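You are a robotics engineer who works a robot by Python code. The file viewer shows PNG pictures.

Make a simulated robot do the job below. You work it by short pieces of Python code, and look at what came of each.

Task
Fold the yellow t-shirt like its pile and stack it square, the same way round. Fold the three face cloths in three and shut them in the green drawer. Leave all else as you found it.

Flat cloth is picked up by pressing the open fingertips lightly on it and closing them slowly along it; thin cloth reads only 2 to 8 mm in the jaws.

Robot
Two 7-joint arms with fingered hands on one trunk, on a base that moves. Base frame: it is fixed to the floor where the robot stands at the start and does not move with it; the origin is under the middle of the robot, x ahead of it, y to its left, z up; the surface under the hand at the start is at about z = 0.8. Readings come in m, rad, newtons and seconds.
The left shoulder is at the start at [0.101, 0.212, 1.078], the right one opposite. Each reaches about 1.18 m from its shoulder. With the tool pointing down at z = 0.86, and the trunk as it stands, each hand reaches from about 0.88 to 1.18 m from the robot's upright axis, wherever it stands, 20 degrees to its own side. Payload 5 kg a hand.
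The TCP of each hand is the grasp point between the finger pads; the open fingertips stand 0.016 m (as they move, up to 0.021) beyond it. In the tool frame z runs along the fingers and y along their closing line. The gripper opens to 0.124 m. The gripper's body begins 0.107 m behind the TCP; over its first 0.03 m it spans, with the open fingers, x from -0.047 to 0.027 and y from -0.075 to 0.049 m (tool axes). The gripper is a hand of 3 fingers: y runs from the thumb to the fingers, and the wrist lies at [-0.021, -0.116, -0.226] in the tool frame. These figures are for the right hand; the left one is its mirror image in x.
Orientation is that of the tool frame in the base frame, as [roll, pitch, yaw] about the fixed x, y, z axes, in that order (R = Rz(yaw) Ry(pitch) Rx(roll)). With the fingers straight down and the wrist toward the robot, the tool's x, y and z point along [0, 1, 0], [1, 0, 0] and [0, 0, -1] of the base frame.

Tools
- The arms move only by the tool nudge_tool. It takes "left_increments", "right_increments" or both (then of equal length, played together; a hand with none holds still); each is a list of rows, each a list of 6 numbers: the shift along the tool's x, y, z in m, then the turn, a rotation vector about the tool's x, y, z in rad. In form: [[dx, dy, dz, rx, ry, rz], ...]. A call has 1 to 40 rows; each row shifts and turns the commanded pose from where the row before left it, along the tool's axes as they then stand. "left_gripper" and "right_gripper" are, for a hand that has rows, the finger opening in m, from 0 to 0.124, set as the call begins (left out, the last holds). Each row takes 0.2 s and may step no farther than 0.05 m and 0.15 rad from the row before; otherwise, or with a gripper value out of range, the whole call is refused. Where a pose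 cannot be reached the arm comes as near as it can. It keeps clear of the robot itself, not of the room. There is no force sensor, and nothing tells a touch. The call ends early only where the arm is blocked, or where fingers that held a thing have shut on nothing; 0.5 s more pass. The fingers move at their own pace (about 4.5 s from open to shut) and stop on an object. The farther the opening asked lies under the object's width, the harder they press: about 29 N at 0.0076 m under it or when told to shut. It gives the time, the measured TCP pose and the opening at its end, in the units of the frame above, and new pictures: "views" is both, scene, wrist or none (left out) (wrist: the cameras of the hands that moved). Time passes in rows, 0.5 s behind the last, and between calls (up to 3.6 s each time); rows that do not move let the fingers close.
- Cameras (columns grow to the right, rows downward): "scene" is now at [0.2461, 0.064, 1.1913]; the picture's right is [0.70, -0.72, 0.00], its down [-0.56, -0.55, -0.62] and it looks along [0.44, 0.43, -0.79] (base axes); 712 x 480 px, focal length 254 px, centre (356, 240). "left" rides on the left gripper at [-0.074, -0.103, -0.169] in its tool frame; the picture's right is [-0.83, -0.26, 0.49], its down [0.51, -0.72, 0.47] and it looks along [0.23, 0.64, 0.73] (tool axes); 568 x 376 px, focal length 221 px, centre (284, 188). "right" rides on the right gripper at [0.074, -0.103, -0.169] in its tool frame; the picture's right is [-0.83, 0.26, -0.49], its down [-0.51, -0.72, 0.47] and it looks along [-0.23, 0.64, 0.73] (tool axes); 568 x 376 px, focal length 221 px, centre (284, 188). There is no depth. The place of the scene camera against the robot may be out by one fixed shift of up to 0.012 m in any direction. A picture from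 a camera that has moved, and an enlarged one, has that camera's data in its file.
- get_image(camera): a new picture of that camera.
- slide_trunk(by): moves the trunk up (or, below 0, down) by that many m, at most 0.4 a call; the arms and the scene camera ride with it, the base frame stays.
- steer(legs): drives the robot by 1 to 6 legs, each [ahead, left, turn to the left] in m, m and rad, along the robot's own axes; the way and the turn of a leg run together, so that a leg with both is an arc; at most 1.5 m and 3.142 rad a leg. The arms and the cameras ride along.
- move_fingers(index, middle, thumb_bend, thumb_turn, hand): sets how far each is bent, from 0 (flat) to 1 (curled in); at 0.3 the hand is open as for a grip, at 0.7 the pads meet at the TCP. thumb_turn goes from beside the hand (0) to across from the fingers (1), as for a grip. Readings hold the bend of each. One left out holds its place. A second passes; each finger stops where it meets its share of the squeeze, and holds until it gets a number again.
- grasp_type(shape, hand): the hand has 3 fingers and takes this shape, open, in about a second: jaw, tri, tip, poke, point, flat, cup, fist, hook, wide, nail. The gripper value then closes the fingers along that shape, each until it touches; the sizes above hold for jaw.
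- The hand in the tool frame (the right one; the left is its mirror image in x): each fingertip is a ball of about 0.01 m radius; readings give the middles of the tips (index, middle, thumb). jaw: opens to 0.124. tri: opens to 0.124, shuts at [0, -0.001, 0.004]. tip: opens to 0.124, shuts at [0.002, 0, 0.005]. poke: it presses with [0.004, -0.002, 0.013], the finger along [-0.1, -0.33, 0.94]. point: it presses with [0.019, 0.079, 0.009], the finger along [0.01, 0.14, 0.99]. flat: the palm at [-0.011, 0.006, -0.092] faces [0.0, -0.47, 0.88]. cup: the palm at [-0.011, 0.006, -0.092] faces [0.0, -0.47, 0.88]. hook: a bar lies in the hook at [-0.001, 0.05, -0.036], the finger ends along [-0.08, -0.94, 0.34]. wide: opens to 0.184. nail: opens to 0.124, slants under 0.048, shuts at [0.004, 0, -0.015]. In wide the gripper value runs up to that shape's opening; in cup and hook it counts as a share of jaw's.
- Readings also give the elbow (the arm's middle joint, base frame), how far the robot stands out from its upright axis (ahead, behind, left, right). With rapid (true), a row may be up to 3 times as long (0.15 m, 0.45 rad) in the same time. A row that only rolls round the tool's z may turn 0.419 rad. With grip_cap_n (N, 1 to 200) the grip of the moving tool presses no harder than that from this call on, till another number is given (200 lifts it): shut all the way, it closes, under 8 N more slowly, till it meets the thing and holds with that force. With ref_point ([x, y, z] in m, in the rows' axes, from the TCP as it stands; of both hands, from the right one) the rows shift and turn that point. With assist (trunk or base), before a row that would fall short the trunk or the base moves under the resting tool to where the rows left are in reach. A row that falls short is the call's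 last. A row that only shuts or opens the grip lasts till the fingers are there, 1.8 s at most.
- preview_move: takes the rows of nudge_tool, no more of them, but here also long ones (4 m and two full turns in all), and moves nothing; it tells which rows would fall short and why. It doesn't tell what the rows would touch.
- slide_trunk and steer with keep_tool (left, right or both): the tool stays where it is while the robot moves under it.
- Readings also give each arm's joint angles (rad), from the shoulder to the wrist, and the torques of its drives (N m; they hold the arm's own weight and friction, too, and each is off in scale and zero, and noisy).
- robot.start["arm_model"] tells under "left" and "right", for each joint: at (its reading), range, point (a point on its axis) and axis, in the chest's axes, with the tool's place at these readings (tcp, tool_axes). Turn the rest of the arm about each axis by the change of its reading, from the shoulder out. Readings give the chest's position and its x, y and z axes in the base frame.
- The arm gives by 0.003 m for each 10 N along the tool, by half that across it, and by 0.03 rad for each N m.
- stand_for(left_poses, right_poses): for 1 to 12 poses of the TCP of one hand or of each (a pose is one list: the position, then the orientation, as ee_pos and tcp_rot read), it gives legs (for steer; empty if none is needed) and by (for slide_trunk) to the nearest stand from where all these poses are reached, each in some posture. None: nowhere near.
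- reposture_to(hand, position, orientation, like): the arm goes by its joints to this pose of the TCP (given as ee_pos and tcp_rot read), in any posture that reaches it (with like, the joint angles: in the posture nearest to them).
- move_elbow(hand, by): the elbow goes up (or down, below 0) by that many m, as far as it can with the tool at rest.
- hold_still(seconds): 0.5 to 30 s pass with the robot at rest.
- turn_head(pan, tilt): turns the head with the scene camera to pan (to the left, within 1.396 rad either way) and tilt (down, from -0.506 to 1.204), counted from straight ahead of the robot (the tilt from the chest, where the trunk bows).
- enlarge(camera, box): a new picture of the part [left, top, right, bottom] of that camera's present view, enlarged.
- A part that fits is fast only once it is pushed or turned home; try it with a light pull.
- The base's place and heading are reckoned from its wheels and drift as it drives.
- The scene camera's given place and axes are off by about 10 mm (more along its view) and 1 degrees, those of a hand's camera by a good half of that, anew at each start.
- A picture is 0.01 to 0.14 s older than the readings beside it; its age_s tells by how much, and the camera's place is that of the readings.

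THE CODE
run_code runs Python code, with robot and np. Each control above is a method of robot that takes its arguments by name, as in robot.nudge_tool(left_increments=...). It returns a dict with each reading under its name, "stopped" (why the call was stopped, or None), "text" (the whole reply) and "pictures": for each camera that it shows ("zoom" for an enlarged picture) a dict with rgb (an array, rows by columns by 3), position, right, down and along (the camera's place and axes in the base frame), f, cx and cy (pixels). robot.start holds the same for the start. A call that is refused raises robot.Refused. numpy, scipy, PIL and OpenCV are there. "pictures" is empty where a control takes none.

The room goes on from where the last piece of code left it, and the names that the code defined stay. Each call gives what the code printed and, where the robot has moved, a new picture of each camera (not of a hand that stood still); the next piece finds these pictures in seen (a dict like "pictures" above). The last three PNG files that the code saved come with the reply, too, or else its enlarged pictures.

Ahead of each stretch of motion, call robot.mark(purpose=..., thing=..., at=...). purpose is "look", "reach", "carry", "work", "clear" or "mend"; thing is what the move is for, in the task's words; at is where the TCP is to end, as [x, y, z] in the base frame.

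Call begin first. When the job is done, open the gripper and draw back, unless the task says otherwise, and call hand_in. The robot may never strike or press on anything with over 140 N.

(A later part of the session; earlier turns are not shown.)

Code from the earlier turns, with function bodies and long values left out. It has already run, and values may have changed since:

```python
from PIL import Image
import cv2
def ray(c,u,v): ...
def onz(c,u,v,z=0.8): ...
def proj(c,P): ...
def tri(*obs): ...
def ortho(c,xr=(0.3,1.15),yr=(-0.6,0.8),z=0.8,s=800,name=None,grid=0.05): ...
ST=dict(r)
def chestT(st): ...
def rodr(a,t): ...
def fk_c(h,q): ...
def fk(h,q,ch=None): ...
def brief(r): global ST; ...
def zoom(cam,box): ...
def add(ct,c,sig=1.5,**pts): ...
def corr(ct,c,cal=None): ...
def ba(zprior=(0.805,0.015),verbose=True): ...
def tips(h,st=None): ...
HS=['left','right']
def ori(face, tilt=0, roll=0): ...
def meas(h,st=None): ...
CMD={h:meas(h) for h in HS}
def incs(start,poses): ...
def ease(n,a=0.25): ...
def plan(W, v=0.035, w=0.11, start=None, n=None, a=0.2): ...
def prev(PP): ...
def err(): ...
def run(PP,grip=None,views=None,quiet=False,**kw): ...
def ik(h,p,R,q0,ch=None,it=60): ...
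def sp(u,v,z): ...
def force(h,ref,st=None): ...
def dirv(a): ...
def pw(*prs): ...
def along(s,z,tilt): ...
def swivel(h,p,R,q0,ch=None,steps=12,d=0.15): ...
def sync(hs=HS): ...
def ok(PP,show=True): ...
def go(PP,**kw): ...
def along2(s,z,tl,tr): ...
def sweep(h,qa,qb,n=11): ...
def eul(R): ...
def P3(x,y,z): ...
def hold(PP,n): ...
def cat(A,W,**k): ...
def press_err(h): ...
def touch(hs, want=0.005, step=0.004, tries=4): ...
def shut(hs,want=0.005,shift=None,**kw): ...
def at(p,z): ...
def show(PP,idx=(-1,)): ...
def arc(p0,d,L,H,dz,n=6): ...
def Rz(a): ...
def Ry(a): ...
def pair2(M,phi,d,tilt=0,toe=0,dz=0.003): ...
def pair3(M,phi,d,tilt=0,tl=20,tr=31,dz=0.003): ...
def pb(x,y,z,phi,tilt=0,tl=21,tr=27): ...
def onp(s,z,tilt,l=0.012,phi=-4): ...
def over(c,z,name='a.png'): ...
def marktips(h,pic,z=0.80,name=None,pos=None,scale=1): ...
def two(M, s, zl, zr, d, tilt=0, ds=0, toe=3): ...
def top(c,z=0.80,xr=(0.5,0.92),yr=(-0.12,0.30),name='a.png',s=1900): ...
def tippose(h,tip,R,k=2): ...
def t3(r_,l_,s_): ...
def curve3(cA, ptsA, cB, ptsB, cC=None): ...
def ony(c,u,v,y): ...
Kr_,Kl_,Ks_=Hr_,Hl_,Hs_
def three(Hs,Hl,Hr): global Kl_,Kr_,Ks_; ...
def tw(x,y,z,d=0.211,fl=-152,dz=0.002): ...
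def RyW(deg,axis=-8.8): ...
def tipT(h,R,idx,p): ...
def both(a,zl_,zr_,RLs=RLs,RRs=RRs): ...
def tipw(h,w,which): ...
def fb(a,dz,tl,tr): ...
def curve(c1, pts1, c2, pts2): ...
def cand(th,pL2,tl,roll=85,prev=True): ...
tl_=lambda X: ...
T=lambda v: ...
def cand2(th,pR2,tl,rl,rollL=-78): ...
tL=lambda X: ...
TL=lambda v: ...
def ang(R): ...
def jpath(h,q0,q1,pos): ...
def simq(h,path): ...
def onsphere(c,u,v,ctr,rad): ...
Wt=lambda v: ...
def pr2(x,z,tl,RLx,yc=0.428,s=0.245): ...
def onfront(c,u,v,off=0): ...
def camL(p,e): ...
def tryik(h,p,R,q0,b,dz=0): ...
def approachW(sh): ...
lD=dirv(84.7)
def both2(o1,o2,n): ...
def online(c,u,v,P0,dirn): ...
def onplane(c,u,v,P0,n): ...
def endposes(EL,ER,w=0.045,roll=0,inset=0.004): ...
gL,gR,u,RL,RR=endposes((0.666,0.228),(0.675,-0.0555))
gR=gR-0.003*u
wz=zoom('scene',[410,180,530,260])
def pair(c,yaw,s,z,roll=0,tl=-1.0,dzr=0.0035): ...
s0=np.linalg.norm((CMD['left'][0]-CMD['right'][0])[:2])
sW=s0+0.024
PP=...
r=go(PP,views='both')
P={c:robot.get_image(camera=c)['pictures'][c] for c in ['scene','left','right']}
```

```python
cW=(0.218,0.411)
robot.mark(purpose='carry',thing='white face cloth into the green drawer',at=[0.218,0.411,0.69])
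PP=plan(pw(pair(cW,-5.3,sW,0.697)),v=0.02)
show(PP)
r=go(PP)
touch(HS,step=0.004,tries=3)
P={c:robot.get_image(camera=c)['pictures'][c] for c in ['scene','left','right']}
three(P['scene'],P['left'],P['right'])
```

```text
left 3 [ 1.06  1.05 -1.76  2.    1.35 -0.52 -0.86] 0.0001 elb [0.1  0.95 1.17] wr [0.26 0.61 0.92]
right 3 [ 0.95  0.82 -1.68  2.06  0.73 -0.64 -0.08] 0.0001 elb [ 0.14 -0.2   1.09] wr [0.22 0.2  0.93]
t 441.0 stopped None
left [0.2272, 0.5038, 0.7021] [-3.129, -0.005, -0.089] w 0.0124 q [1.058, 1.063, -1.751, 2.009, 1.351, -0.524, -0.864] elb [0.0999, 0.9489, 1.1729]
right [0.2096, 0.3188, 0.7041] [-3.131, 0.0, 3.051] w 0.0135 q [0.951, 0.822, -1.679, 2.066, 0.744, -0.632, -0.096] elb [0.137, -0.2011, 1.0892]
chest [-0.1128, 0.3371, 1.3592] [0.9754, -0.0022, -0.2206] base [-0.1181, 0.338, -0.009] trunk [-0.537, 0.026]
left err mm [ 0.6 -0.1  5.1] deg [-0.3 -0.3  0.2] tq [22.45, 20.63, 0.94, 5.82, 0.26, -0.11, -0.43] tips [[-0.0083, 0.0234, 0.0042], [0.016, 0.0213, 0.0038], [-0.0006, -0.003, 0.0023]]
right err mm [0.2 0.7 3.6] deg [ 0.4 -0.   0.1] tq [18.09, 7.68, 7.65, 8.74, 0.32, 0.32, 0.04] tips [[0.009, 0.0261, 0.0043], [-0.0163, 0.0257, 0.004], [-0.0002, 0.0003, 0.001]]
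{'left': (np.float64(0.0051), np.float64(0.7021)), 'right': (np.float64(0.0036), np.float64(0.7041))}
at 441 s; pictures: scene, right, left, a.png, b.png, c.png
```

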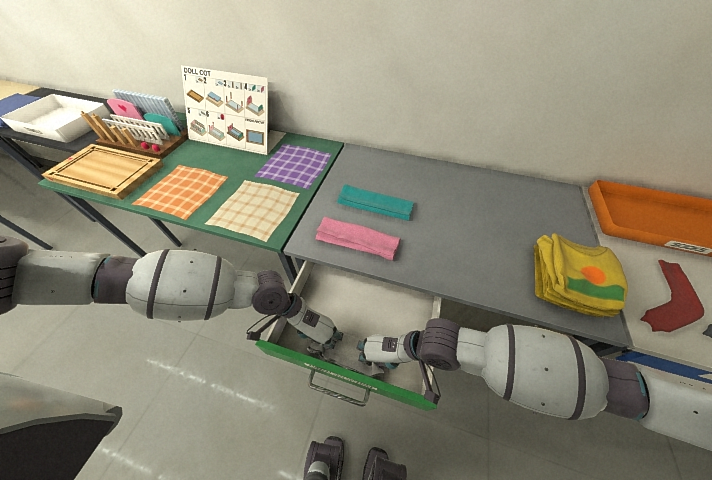

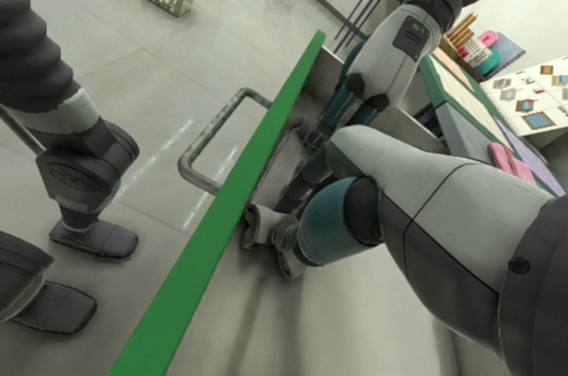

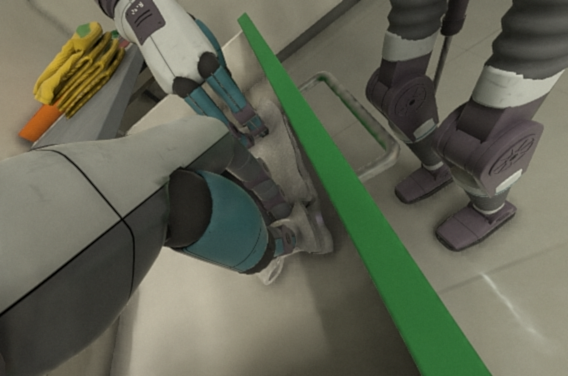

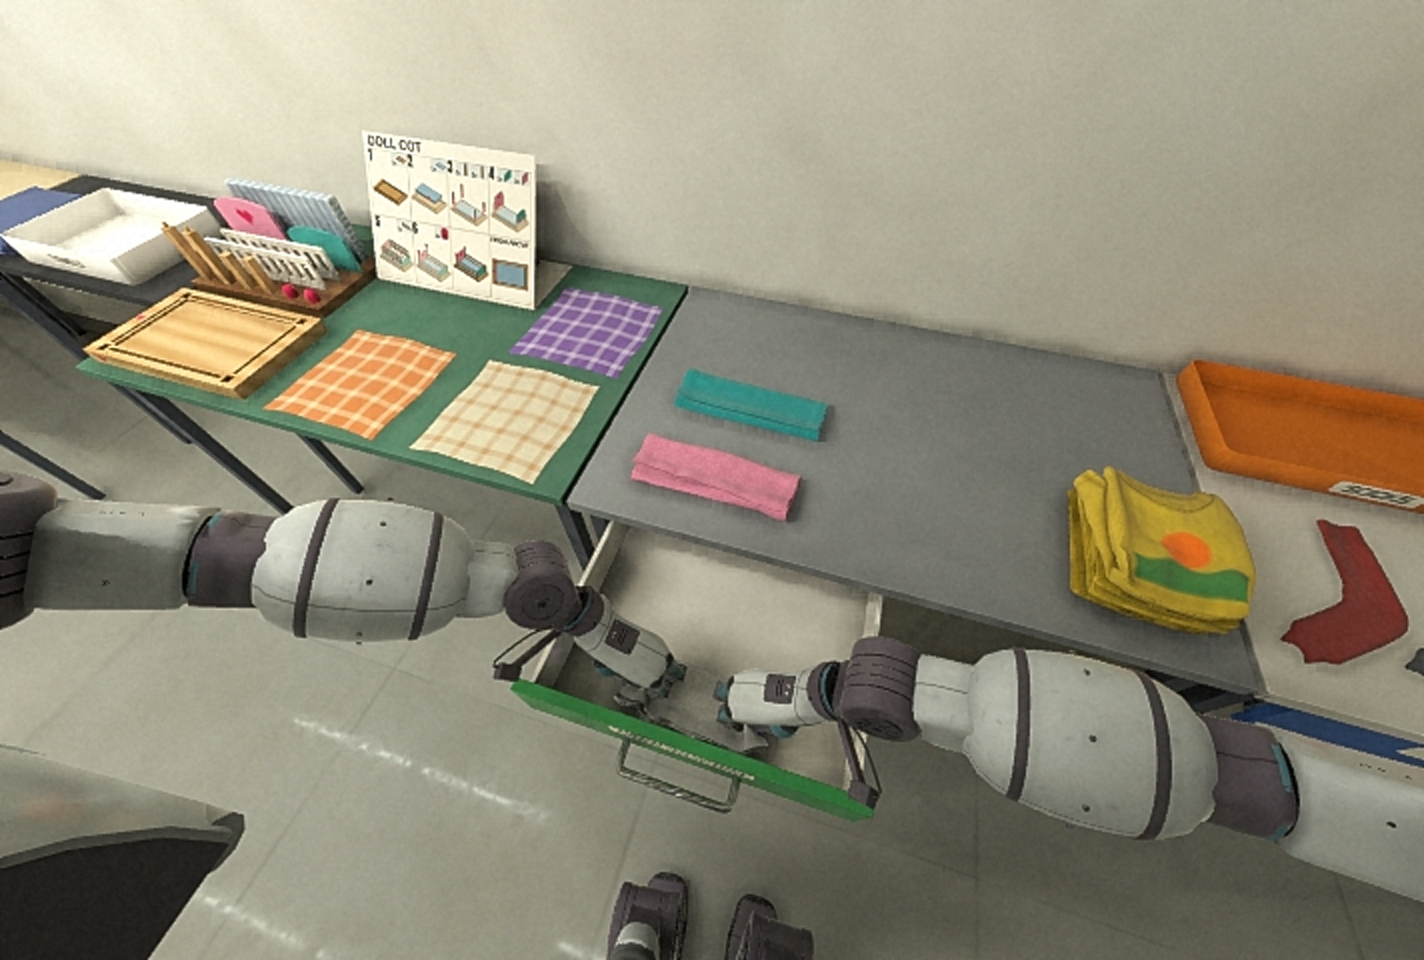

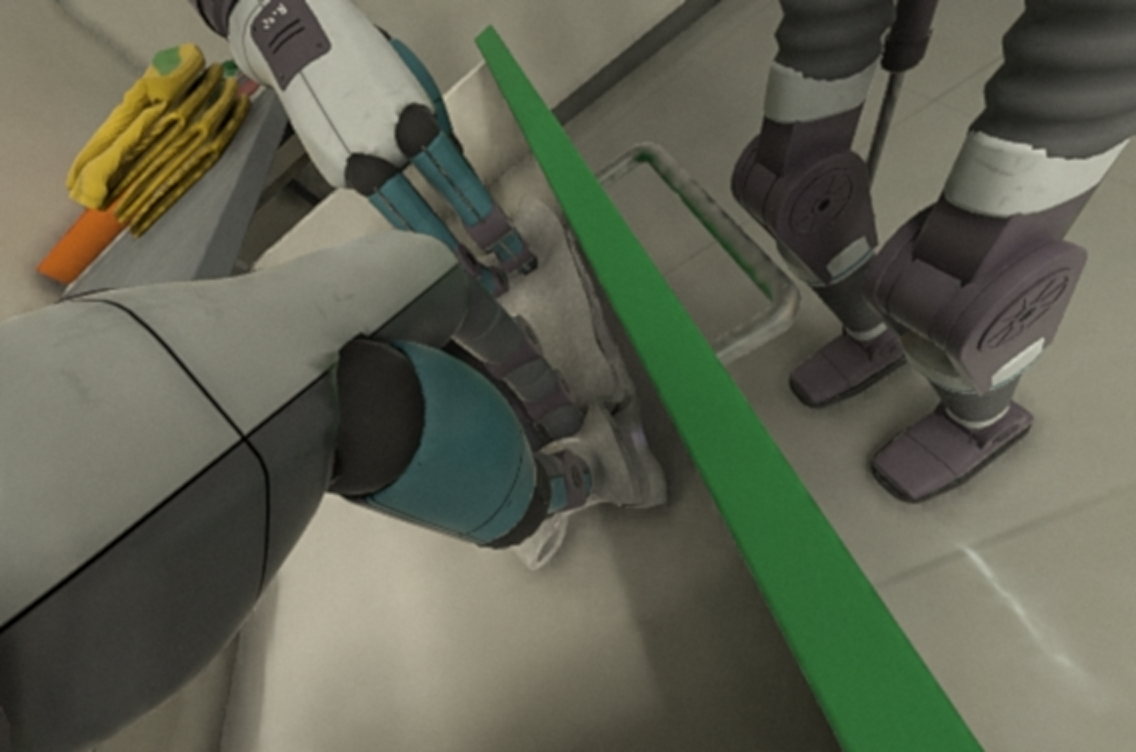

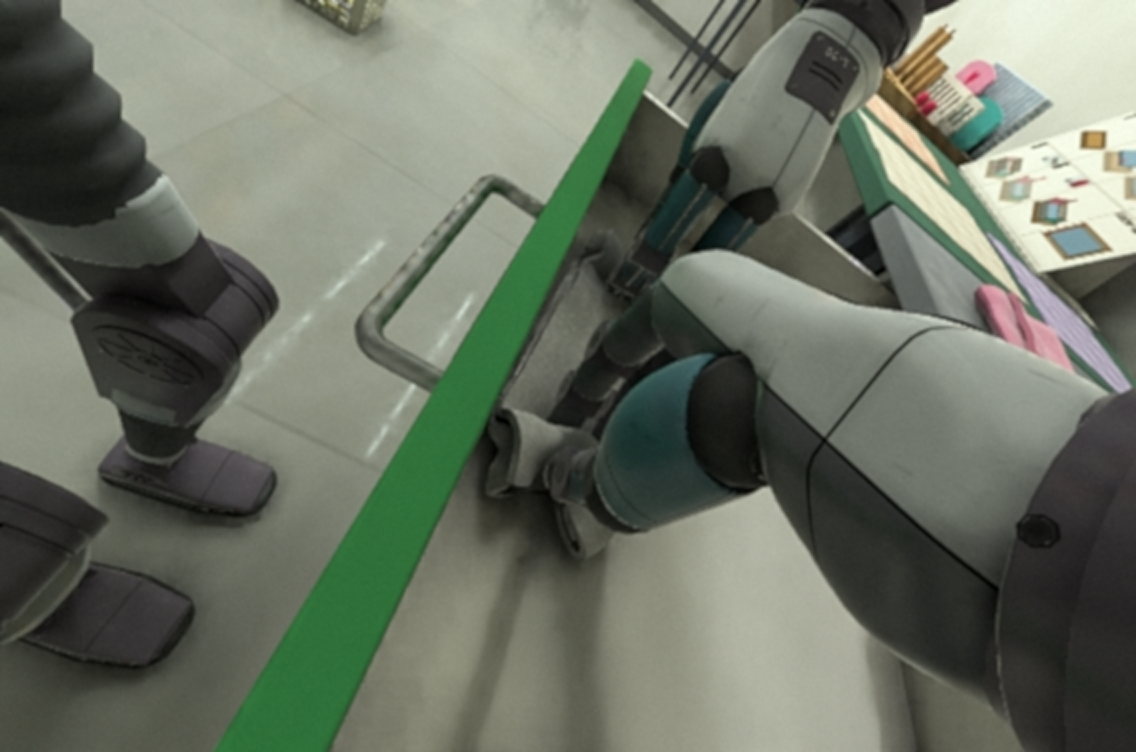

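```python
robot.mark(purpose='clear',thing='white face cloth',at=[0.218,0.411,0.80])
L0,R0_=pair(cW,-5.3,sW,0.7015,dzr=0.002)
L1,R1_=pair(cW,-5.3,sW+0.024,0.7015,dzr=0.002)
PP=plan(pw((L0,R0_)),n=2)
PP=cat(PP,pw((L1,R1_)),n=6,a=0.01)
r=run(PP,grip={'left':0.05,'right':0.05})
P={c:robot.get_image(camera=c)['pictures'][c] for c in ['scene','left','right']}
three(P['scene'],P['left'],P['right'])
```

```text
t 443.2 stopped None
left [0.2277, 0.5148, 0.7026] [-3.129, -0.003, -0.091] w 0.0347 q [1.059, 1.08, -1.747, 2.007, 1.388, -0.525, -0.909] elb [0.0951, 0.9539, 1.178]
right [0.208, 0.3079, 0.7049] [-3.135, 0.0, 3.053] w 0.0466 q [0.953, 0.846, -1.682, 2.075, 0.754, -0.618, -0.113] elb [0.1321, -0.2102, 1.0951]
chest [-0.1121, 0.3373, 1.3588] [0.9749, -0.0022, -0.2225] base [-0.1181, 0.338, -0.009] trunk [-0.537, 0.026]
left err mm [-0.  -1.1  1.1] deg [-0.3 -0.1  0.1] tq [30.08, 25.47, 4.31, 7.64, 0.33, 0.28, -0.47] tips [[-0.008, 0.0245, 0.0041], [0.015, 0.0272, 0.0037], [-0.0009, -0.0172, 0.0014]]
right err mm [-0.3  1.8  1.4] deg [ 0.6 -0.1  0.2] tq [20.81, 10.24, 7.31, 8.82, 0.25, -0.53, 0.34] tips [[0.0078, 0.0321, 0.0032], [-0.0164, 0.0334, 0.0044], [-0.0004, -0.0269, 0.0023]]
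at 444 s; pictures: scene, right, left, a.png, b.png, c.png
```

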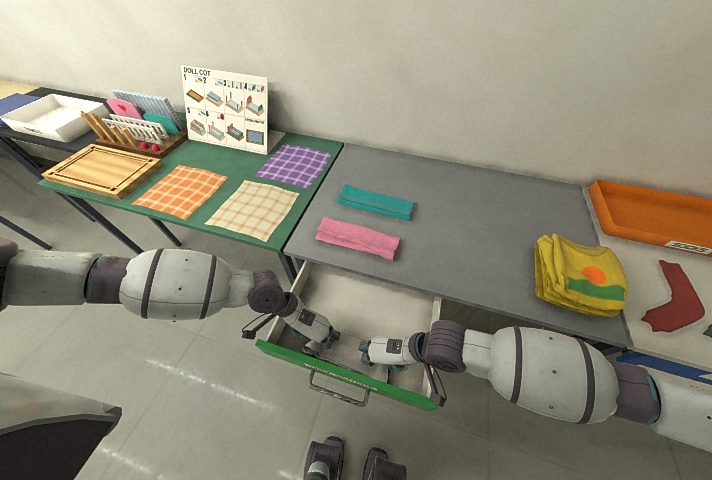

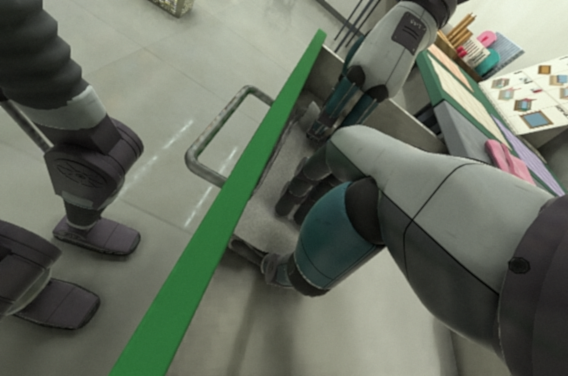

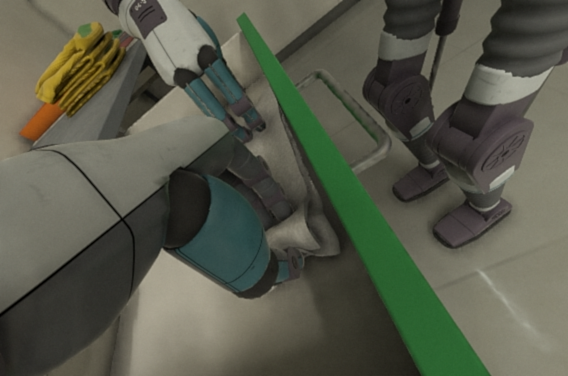

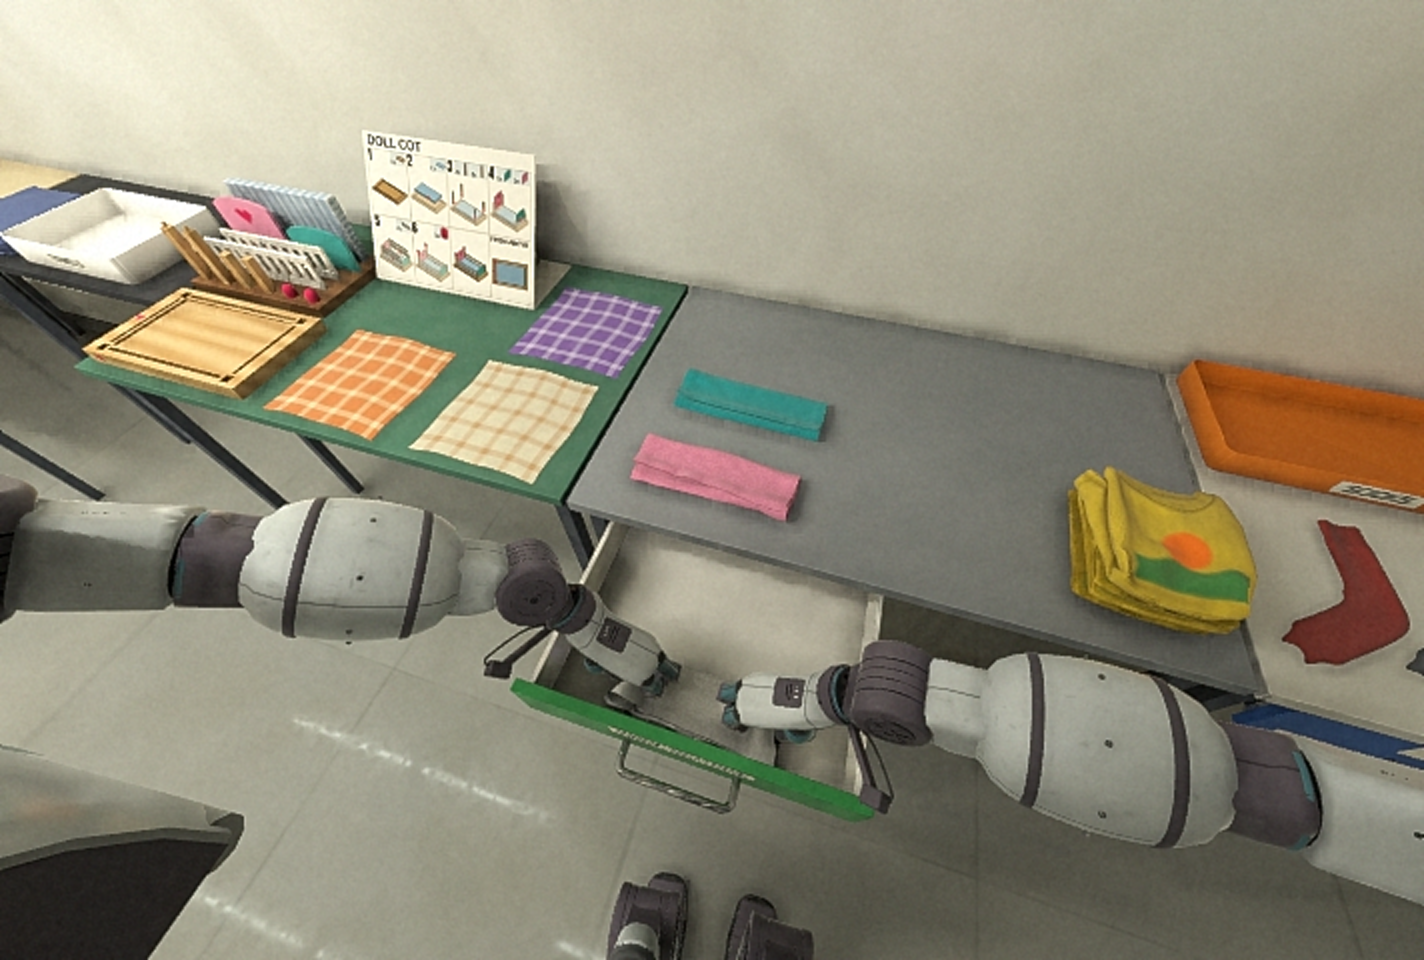

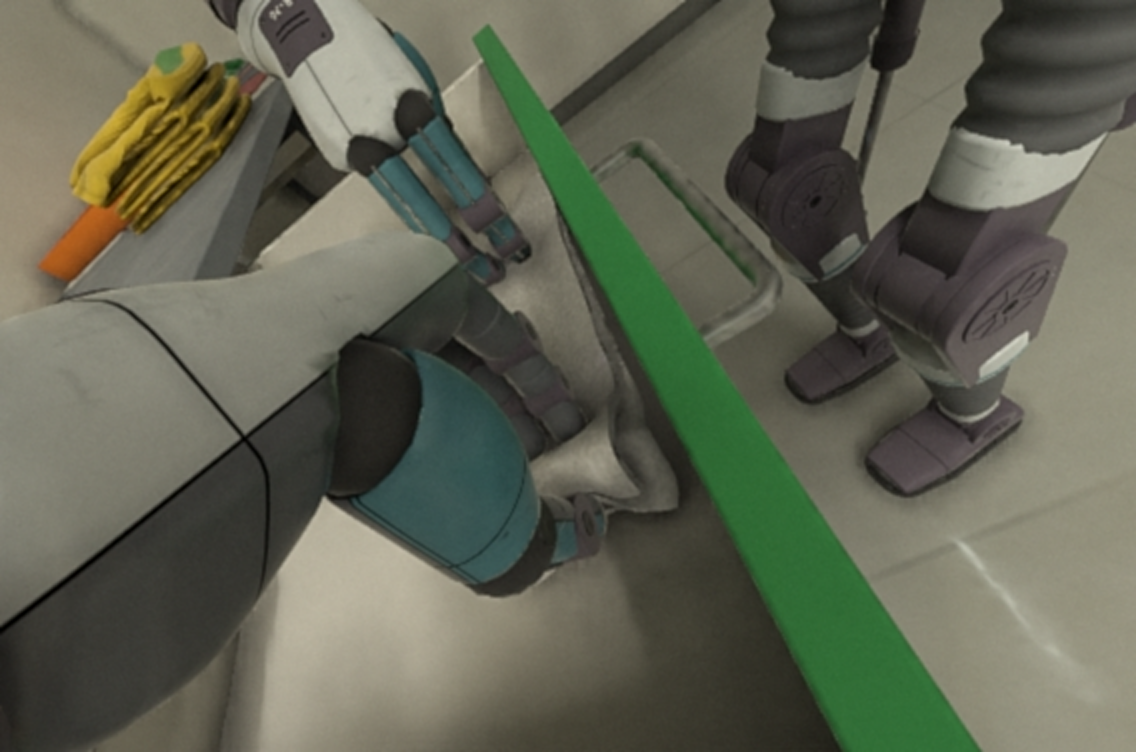

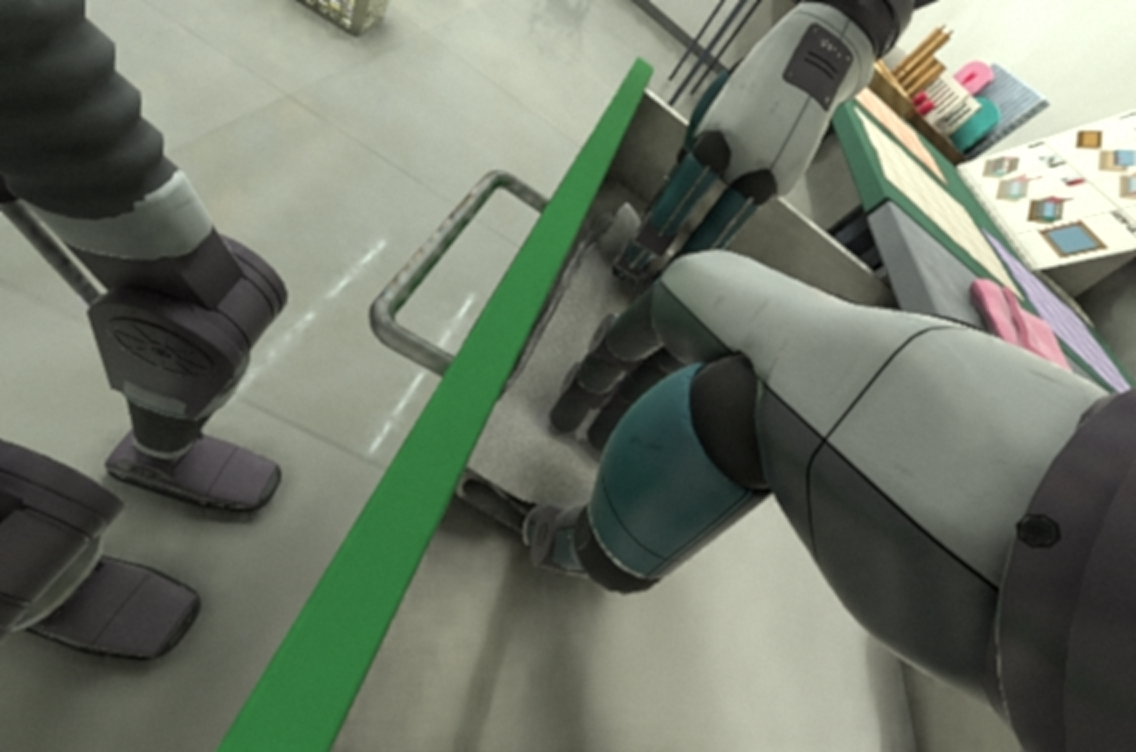

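```python
z=zoom('left',[220,170,380,290])
r=robot.get_image(camera='left'); print(r.get('left_grip_width'), r.get('left_fingertips'))
```

```text
None None
at 444 s; pictures: 671_zoom.png
```

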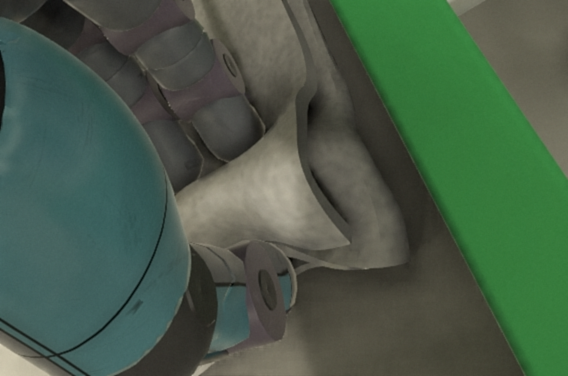

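```python
robot.mark(purpose='work',thing='white face cloth (draw its end flat)',at=[0.229,0.53,0.703])
p,R=CMD['left']
PP=plan({'left':[(p+0.014*lD+[0,0,0.0005],R)]},n=6,a=0.01)
r=run(PP,grip={'left':0.072})
z=zoom('left',[220,170,380,330])
```

```text
t 445.4 stopped None
left [0.2291, 0.5289, 0.7032] [-3.133, -0.006, -0.091] w 0.0741 q [1.058, 1.105, -1.744, 1.998, 1.443, -0.522, -0.976] elb [0.0879, 0.96, 1.184]
right [0.2081, 0.3072, 0.7047] [-3.132, -0.002, 3.051] w 0.0447 q [0.955, 0.846, -1.684, 2.075, 0.756, -0.62, -0.113] elb [0.1332, -0.21, 1.0962]
chest [-0.1121, 0.3374, 1.3588] [0.975, -0.0023, -0.2224] base [-0.1181, 0.3379, -0.009] trunk [-0.537, 0.026]
left err mm [ 0.1 -0.9  1.2] deg [-0.5 -0.3  0.1] tq [27.83, 25.38, 4.15, 7.13, 0.21, 0.25, -0.37] tips [[-0.0087, 0.0479, 0.0047], [0.016, 0.0466, 0.0042], [0.0, -0.0463, 0.004]]
right err mm [-0.2  1.1  1.2] deg [0.5 0.1 0.1] tq [21.57, 8.84, 8.32, 10.27, 0.19, 0.42, 0.0] tips [[0.0084, 0.0318, 0.0046], [-0.0165, 0.0319, 0.004], [0.0002, -0.0304, 0.0031]]
at 446 s; pictures: scene, left, 674_zoom.png
```

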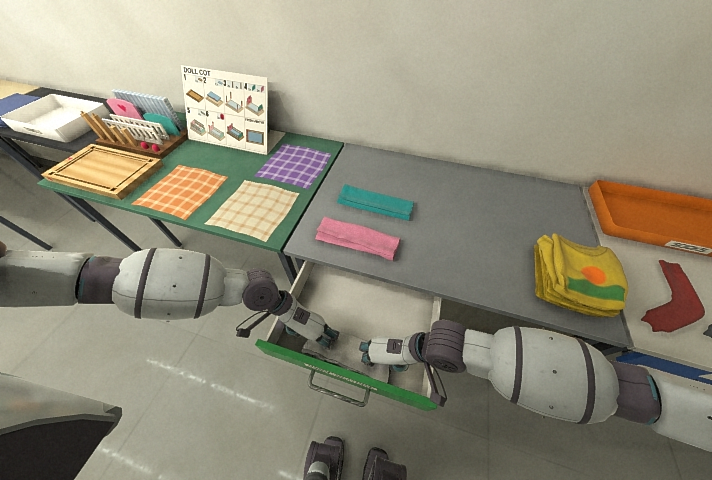

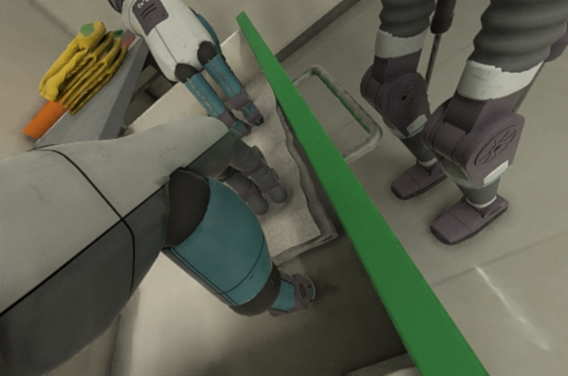

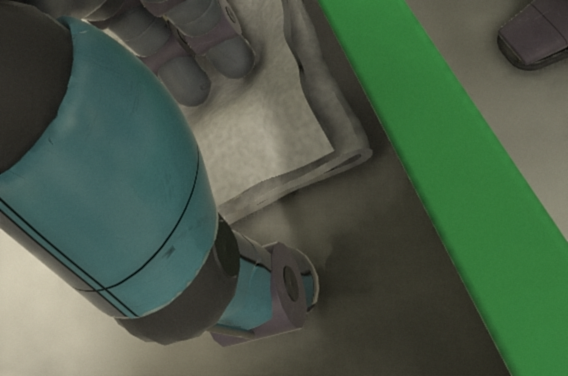

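```python
zs=zoom('scene',[300,170,430,275]);Zs=corr('scene',zs)
im=ortho(Zs,xr=(0.44,0.86),yr=(0.22,0.66),z=0.812,s=2000,name='o.png',grid=0.02)
Image.fromarray(zs['rgb']).save('z.png');print(zs['rgb'].shape)
```

```text
(480, 712, 3)
at 446 s; pictures: o.png, z.png
```

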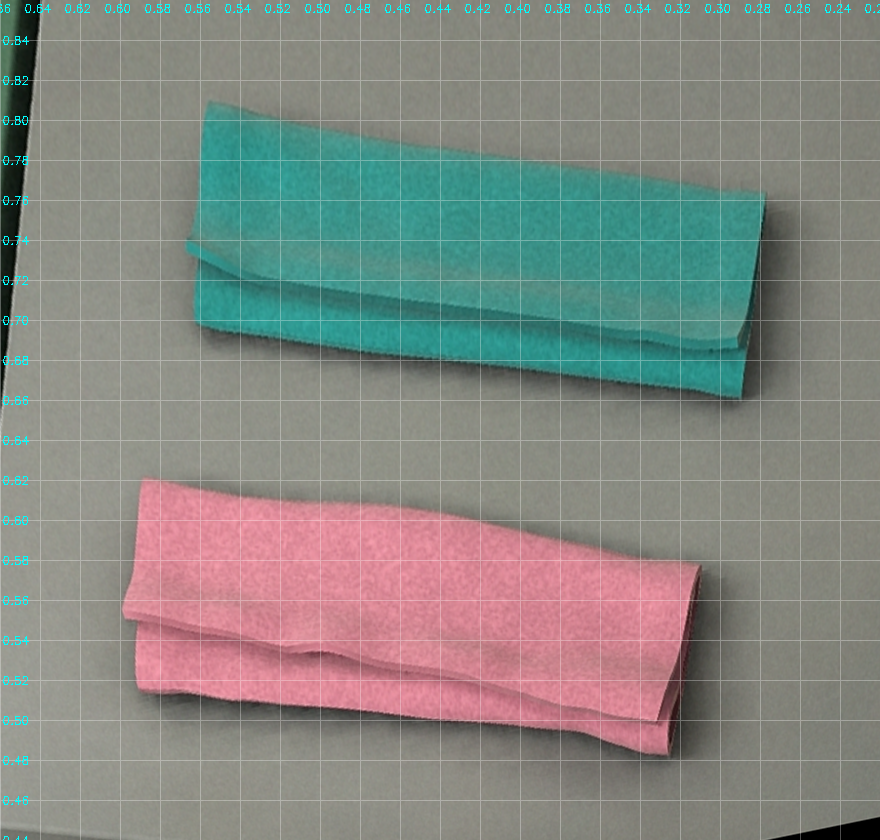

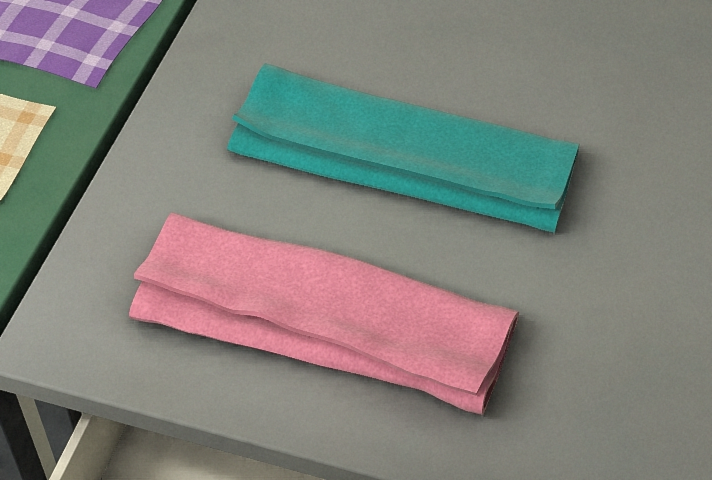

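```python
gL,gR,u,RL,RR=endposes((0.574,0.591),(0.534,0.317),w=0.045,roll=0)
print(gL,gR,np.degrees(np.arctan2(u[1],u[0])))
robot.mark(purpose='reach',thing='pink face cloth (both ends)',at=[float(gL[0]),float(gL[1]),0.82])
pl,Rl=CMD['left'];pr,Rr=CMD['right']
W={'left':[(at(pl,0.75),Rl),(at(pl+[0.06,0,0],0.85),Rl),(at(gL-[0.06,0,0],0.875),RL),(at(gL,0.855),RL)],
   'right':[(at(pr,0.75),Rr),(at(pr+[0.06,0,0],0.85),Rr),(at(gR-[0.06,0,0],0.879),RR),(at(gR,0.859),RR)]}
PP=plan(W)
show(PP,(8,-1));print(ok(PP))
```

```text
[0.56865519 0.55438808 0.        ] [0.53934481 0.35361192 0.        ] -98.30567620555598
left 8 [ 1.31  1.12 -1.59  2.01  1.73 -0.84 -1.02] 0.0 elb [0.12 0.96 1.24] wr [0.39 0.65 1.09]
left 16 [ 1.38  0.81 -1.5   1.37  1.97 -1.08 -1.37] 0.0001 elb [0.24 0.87 1.21] wr [0.61 0.66 1.08]
right 8 [ 1.26  0.84 -1.58  2.12  1.16 -0.8  -0.19] 0.0 elb [ 0.2  -0.21  1.18] wr [0.34 0.21 1.09]
right 16 [ 1.35  0.58 -1.5   1.57  1.52 -0.84 -0.57] 0.0 elb [ 0.29 -0.11  1.18] wr [0.54 0.24 1.09]
['every row is in reach']
True
at 446 s; pictures: scene
```

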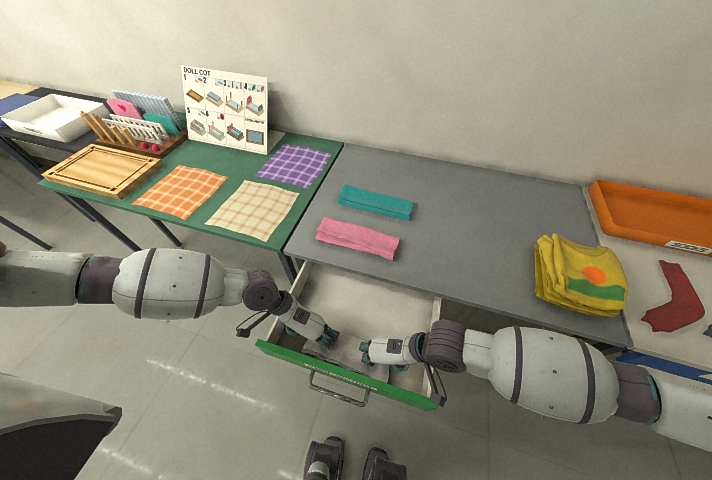

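```python
r=run(PP,grip={'left':0.045,'right':0.045},views='both')
P=r['pictures']
three(P['scene'],P['left'],P['right'])
for h,n in(('left','b.png'),('right','c.png')):
    im=marktips(h,P[h],z=0.808);Image.fromarray(cv2.resize(im,None,fx=2,fy=2,interpolation=cv2.INTER_CUBIC)).save(n)
print([j['range'] for j in robot.start['arm_model']['left']['joints']] if 'joints' in robot.start['arm_model']['left'] else robot.start['arm_model']['left'].keys())
```

```text
t 449.6 stopped None
left [0.5684, 0.5551, 0.8549] [-3.119, -0.002, -0.149] w 0.0445 q [1.389, 0.808, -1.513, 1.377, 1.974, -1.079, -1.372] elb [0.2369, 0.869, 1.2149]
right [0.5391, 0.3547, 0.8583] [-3.126, -0.002, 2.997] w 0.045 q [1.346, 0.581, -1.497, 1.574, 1.52, -0.838, -0.565] elb [0.2861, -0.1079, 1.1739]
chest [-0.1117, 0.3375, 1.3585] [0.9747, -0.0023, -0.2235] base [-0.1181, 0.338, -0.009] trunk [-0.537, 0.026]
left err mm [-0.3  0.7 -0.1] deg [ 0.3 -0.2 -0.2] tq [59.62, 11.31, 9.97, 2.62, 1.66, 0.43, -0.29] tips [[-0.0086, 0.0317, 0.0051], [0.0147, 0.0322, 0.0049], [-0.0004, -0.0334, 0.0046]]
right err mm [-0.2  1.1 -0.7] deg [0.1 0.1 0. ] tq [42.86, 2.4, 17.95, 6.34, 0.72, 0.83, 0.09] tips [[0.0081, 0.0324, 0.0046], [-0.0157, 0.0322, 0.0049], [0.0003, -0.0331, 0.003]]
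dict_keys(['at', 'range', 'point', 'axis', 'slides', 'tcp', 'tool_axes'])
at 450 s; pictures: scene, right, left, a.png, b.png, c.png
```

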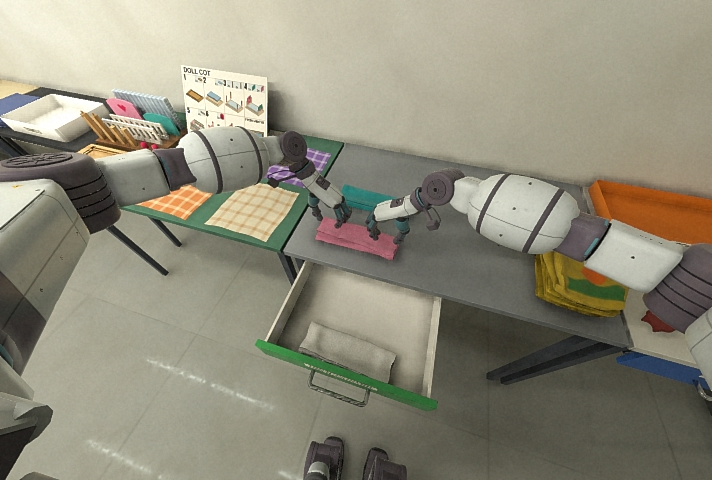

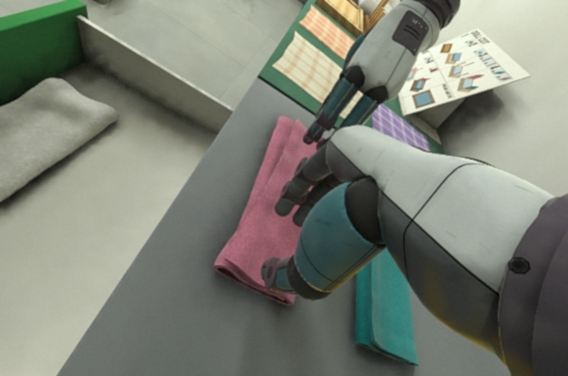

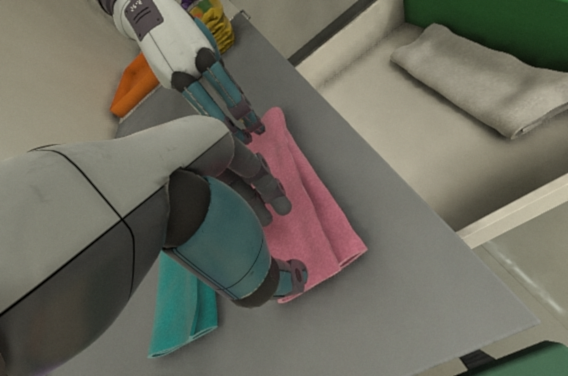

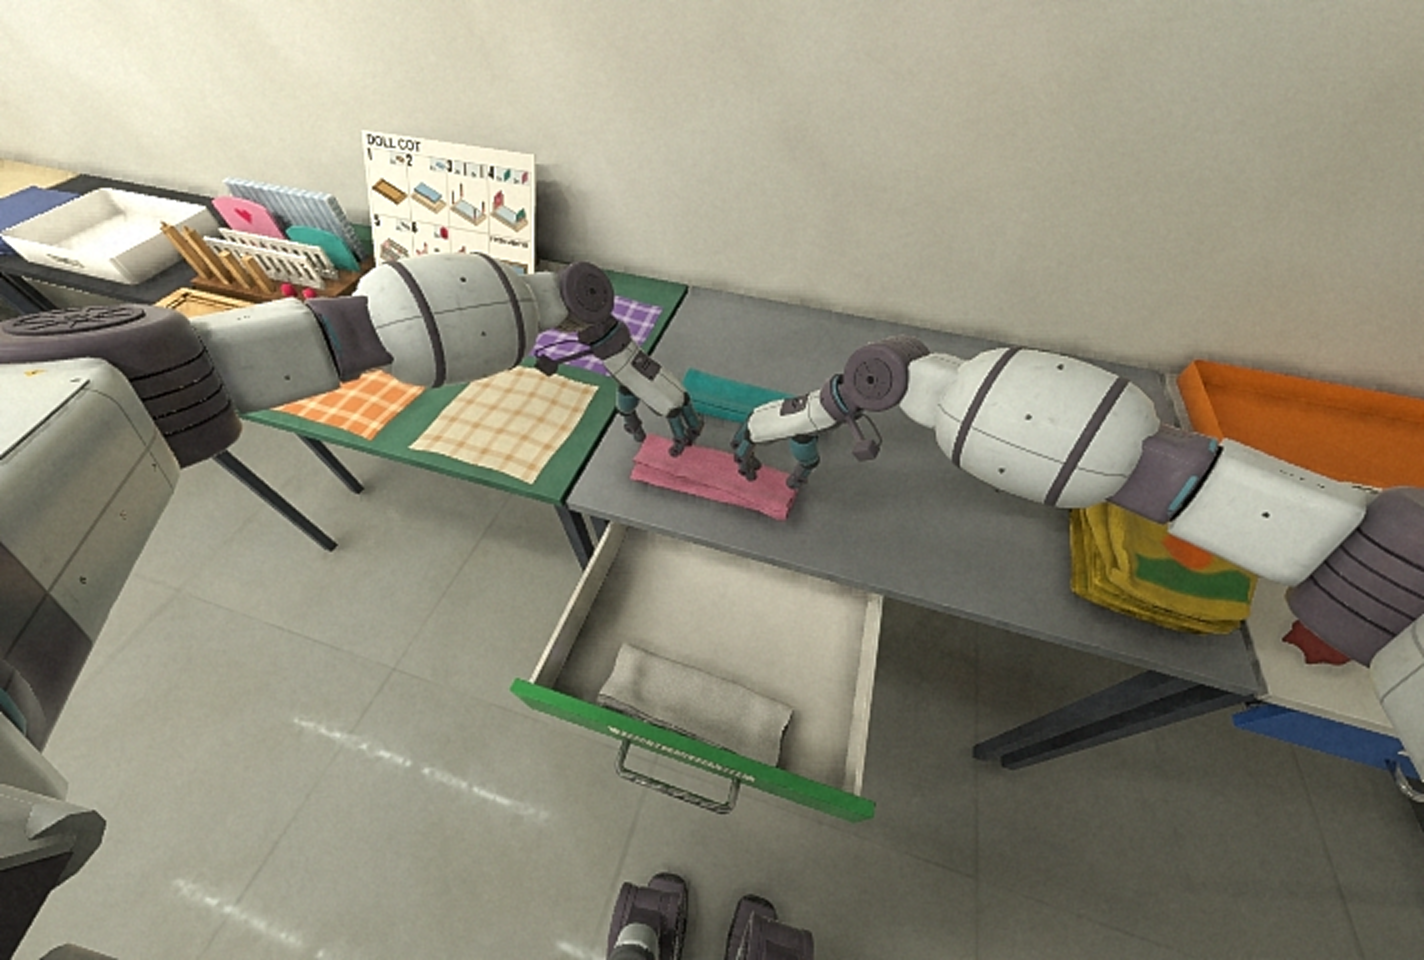

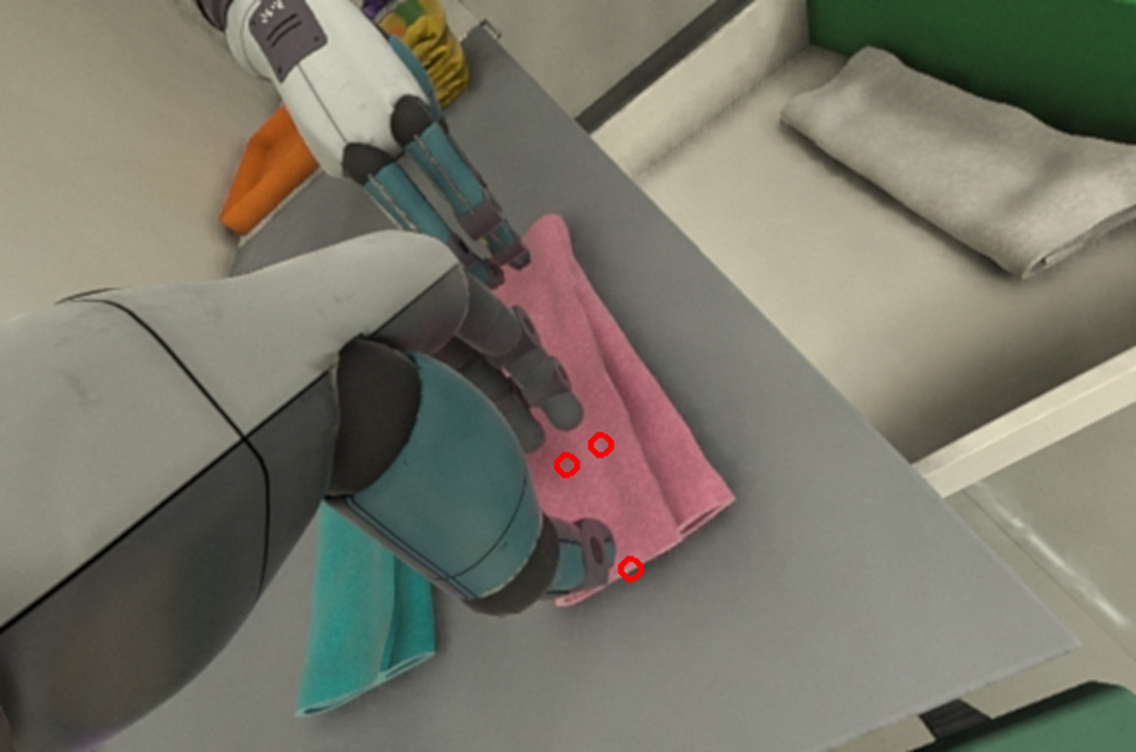

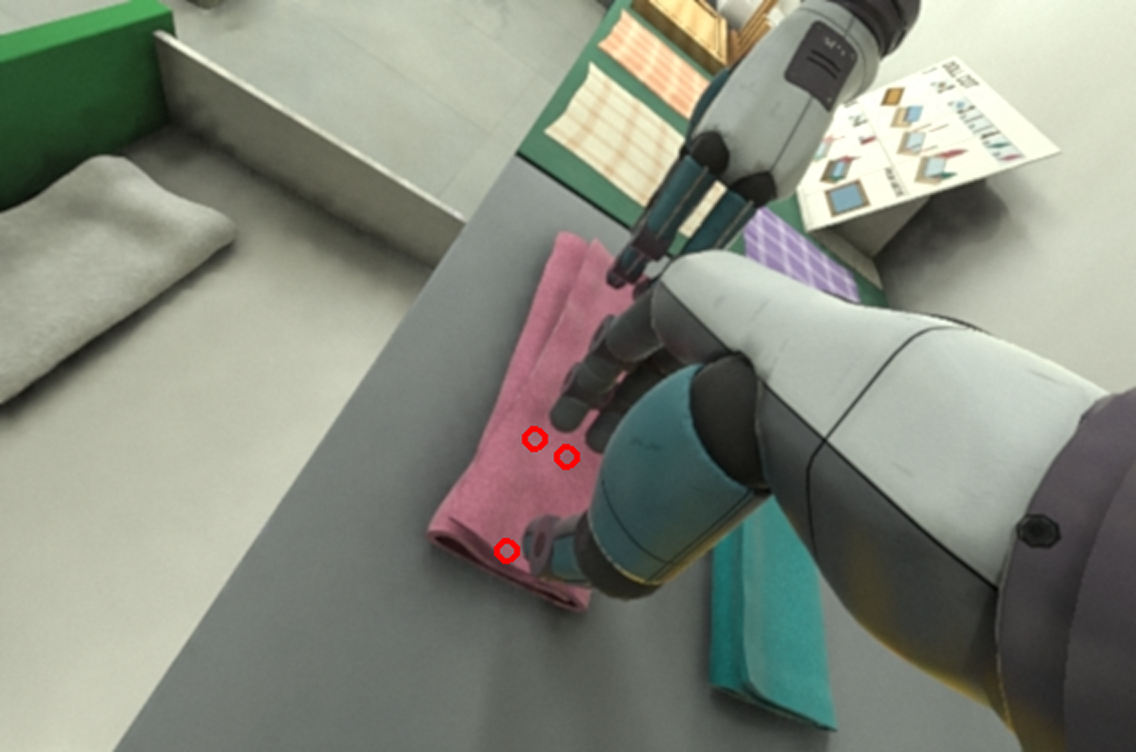

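```python
print('pink L near',t3((557,233),(735,497),(630,478)))
print('pink L flap',t3((595,240),(680,541),(633,461)))
print('pink L far',onz(Kl_,557/2,603/2,0.803), t3(None,(557,603),(648,434)))
print('pink R near',t3((428,533),(555,215),(787,519)))
print('pink R far',onz(Kr_,587/2,608/2,0.803))
print('pink R flap',onz(Kr_,449/2,517/2,0.818))
print('white far L',t3((235,232),(1022,276),(623,644)))
print('white far R',t3(None,(782,115),(795,708)))
for h in HS: print(tips(h).round(3))
```

```text
pink L near (array([0.5178, 0.5887, 0.8035]), [0.0051, 0.0041, 0.0063])
pink L flap (array([0.5493, 0.5929, 0.8119]), [0.0041, 0.004, 0.0049])
pink L far [0.61685949 0.58005482 0.803     ] (array([0.6084, 0.5861, 0.8224]), [0.0009, 0.0009])
pink R near (array([0.4903, 0.3214, 0.8094]), [0.002, 0.001, 0.0021])
pink R far [0.58793831 0.30615146 0.803     ]
pink R flap [0.49724691 0.32737447 0.818     ]
white far L (array([0.2823, 0.5407, 0.6834]), [0.0078, 0.0054, 0.0082])
white far R (array([0.2392, 0.2693, 0.6954]), [0.0006, 0.0006])
[[0.555 0.525 0.849]
 [0.578 0.521 0.849]
 [0.573 0.588 0.851]]
[[0.536 0.388 0.853]
 [0.559 0.384 0.853]
 [0.534 0.322 0.856]]
at 450 s; pictures: none, as the robot has not moved
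```

```python
gL2=gL+0.007*u;gR2=gR-0.001*u
PP=plan({'left':[(at(gL2,0.835),RL),(at(gL2,0.8185),RL)],'right':[(at(gR2,0.839),RR),(at(gR2,0.8225),RR)]},v=0.015)
r=go(PP,quiet=True);touch(HS,step=0.003)
r=shut(HS,want=0.003,shift={'left':0.012*u,'right':-0.012*u},views='both')
P=r['pictures'];three(P['scene'],P['left'],P['right'])
```

```text
{'left': (np.float64(0.0036), np.float64(0.8191)), 'right': (np.float64(0.0029), np.float64(0.8224))}
t 456.8 stopped None
left [0.566, 0.5366, 0.8193] [-3.121, -0.005, -0.148] w 0.0109 q [1.337, 0.764, -1.504, 1.339, 1.95, -1.044, -1.388] elb [0.242, 0.8541, 1.1929]
right [0.541, 0.366, 0.8224] [-3.129, 0.0, 2.997] w 0.0111 q [1.309, 0.541, -1.515, 1.508, 1.515, -0.798, -0.602] elb [0.287, -0.0909, 1.157]
chest [-0.1131, 0.337, 1.3591] [0.9753, -0.0023, -0.2208] base [-0.1181, 0.338, -0.009] trunk [-0.537, 0.026]
left err mm [0.1 1.  3.2] deg [ 0.1 -0.3 -0.2] tq [51.11, 10.25, 6.53, 3.8, 1.03, 0.45, -0.35] tips [[-0.0078, 0.0252, 0.0056], [0.0159, 0.0236, 0.004], [-0.0006, -0.0013, 0.0028]]
right err mm [-0.2 -0.5  3. ] deg [ 0.3 -0.   0. ] tq [38.73, 0.22, 14.14, 5.42, 0.43, 0.86, -0.15] tips [[0.0075, 0.0203, 0.0048], [-0.0154, 0.0197, 0.0039], [-0.0004, -0.0032, 0.0018]]
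at 457 s; pictures: scene, right, left, a.png, b.png, c.png
```

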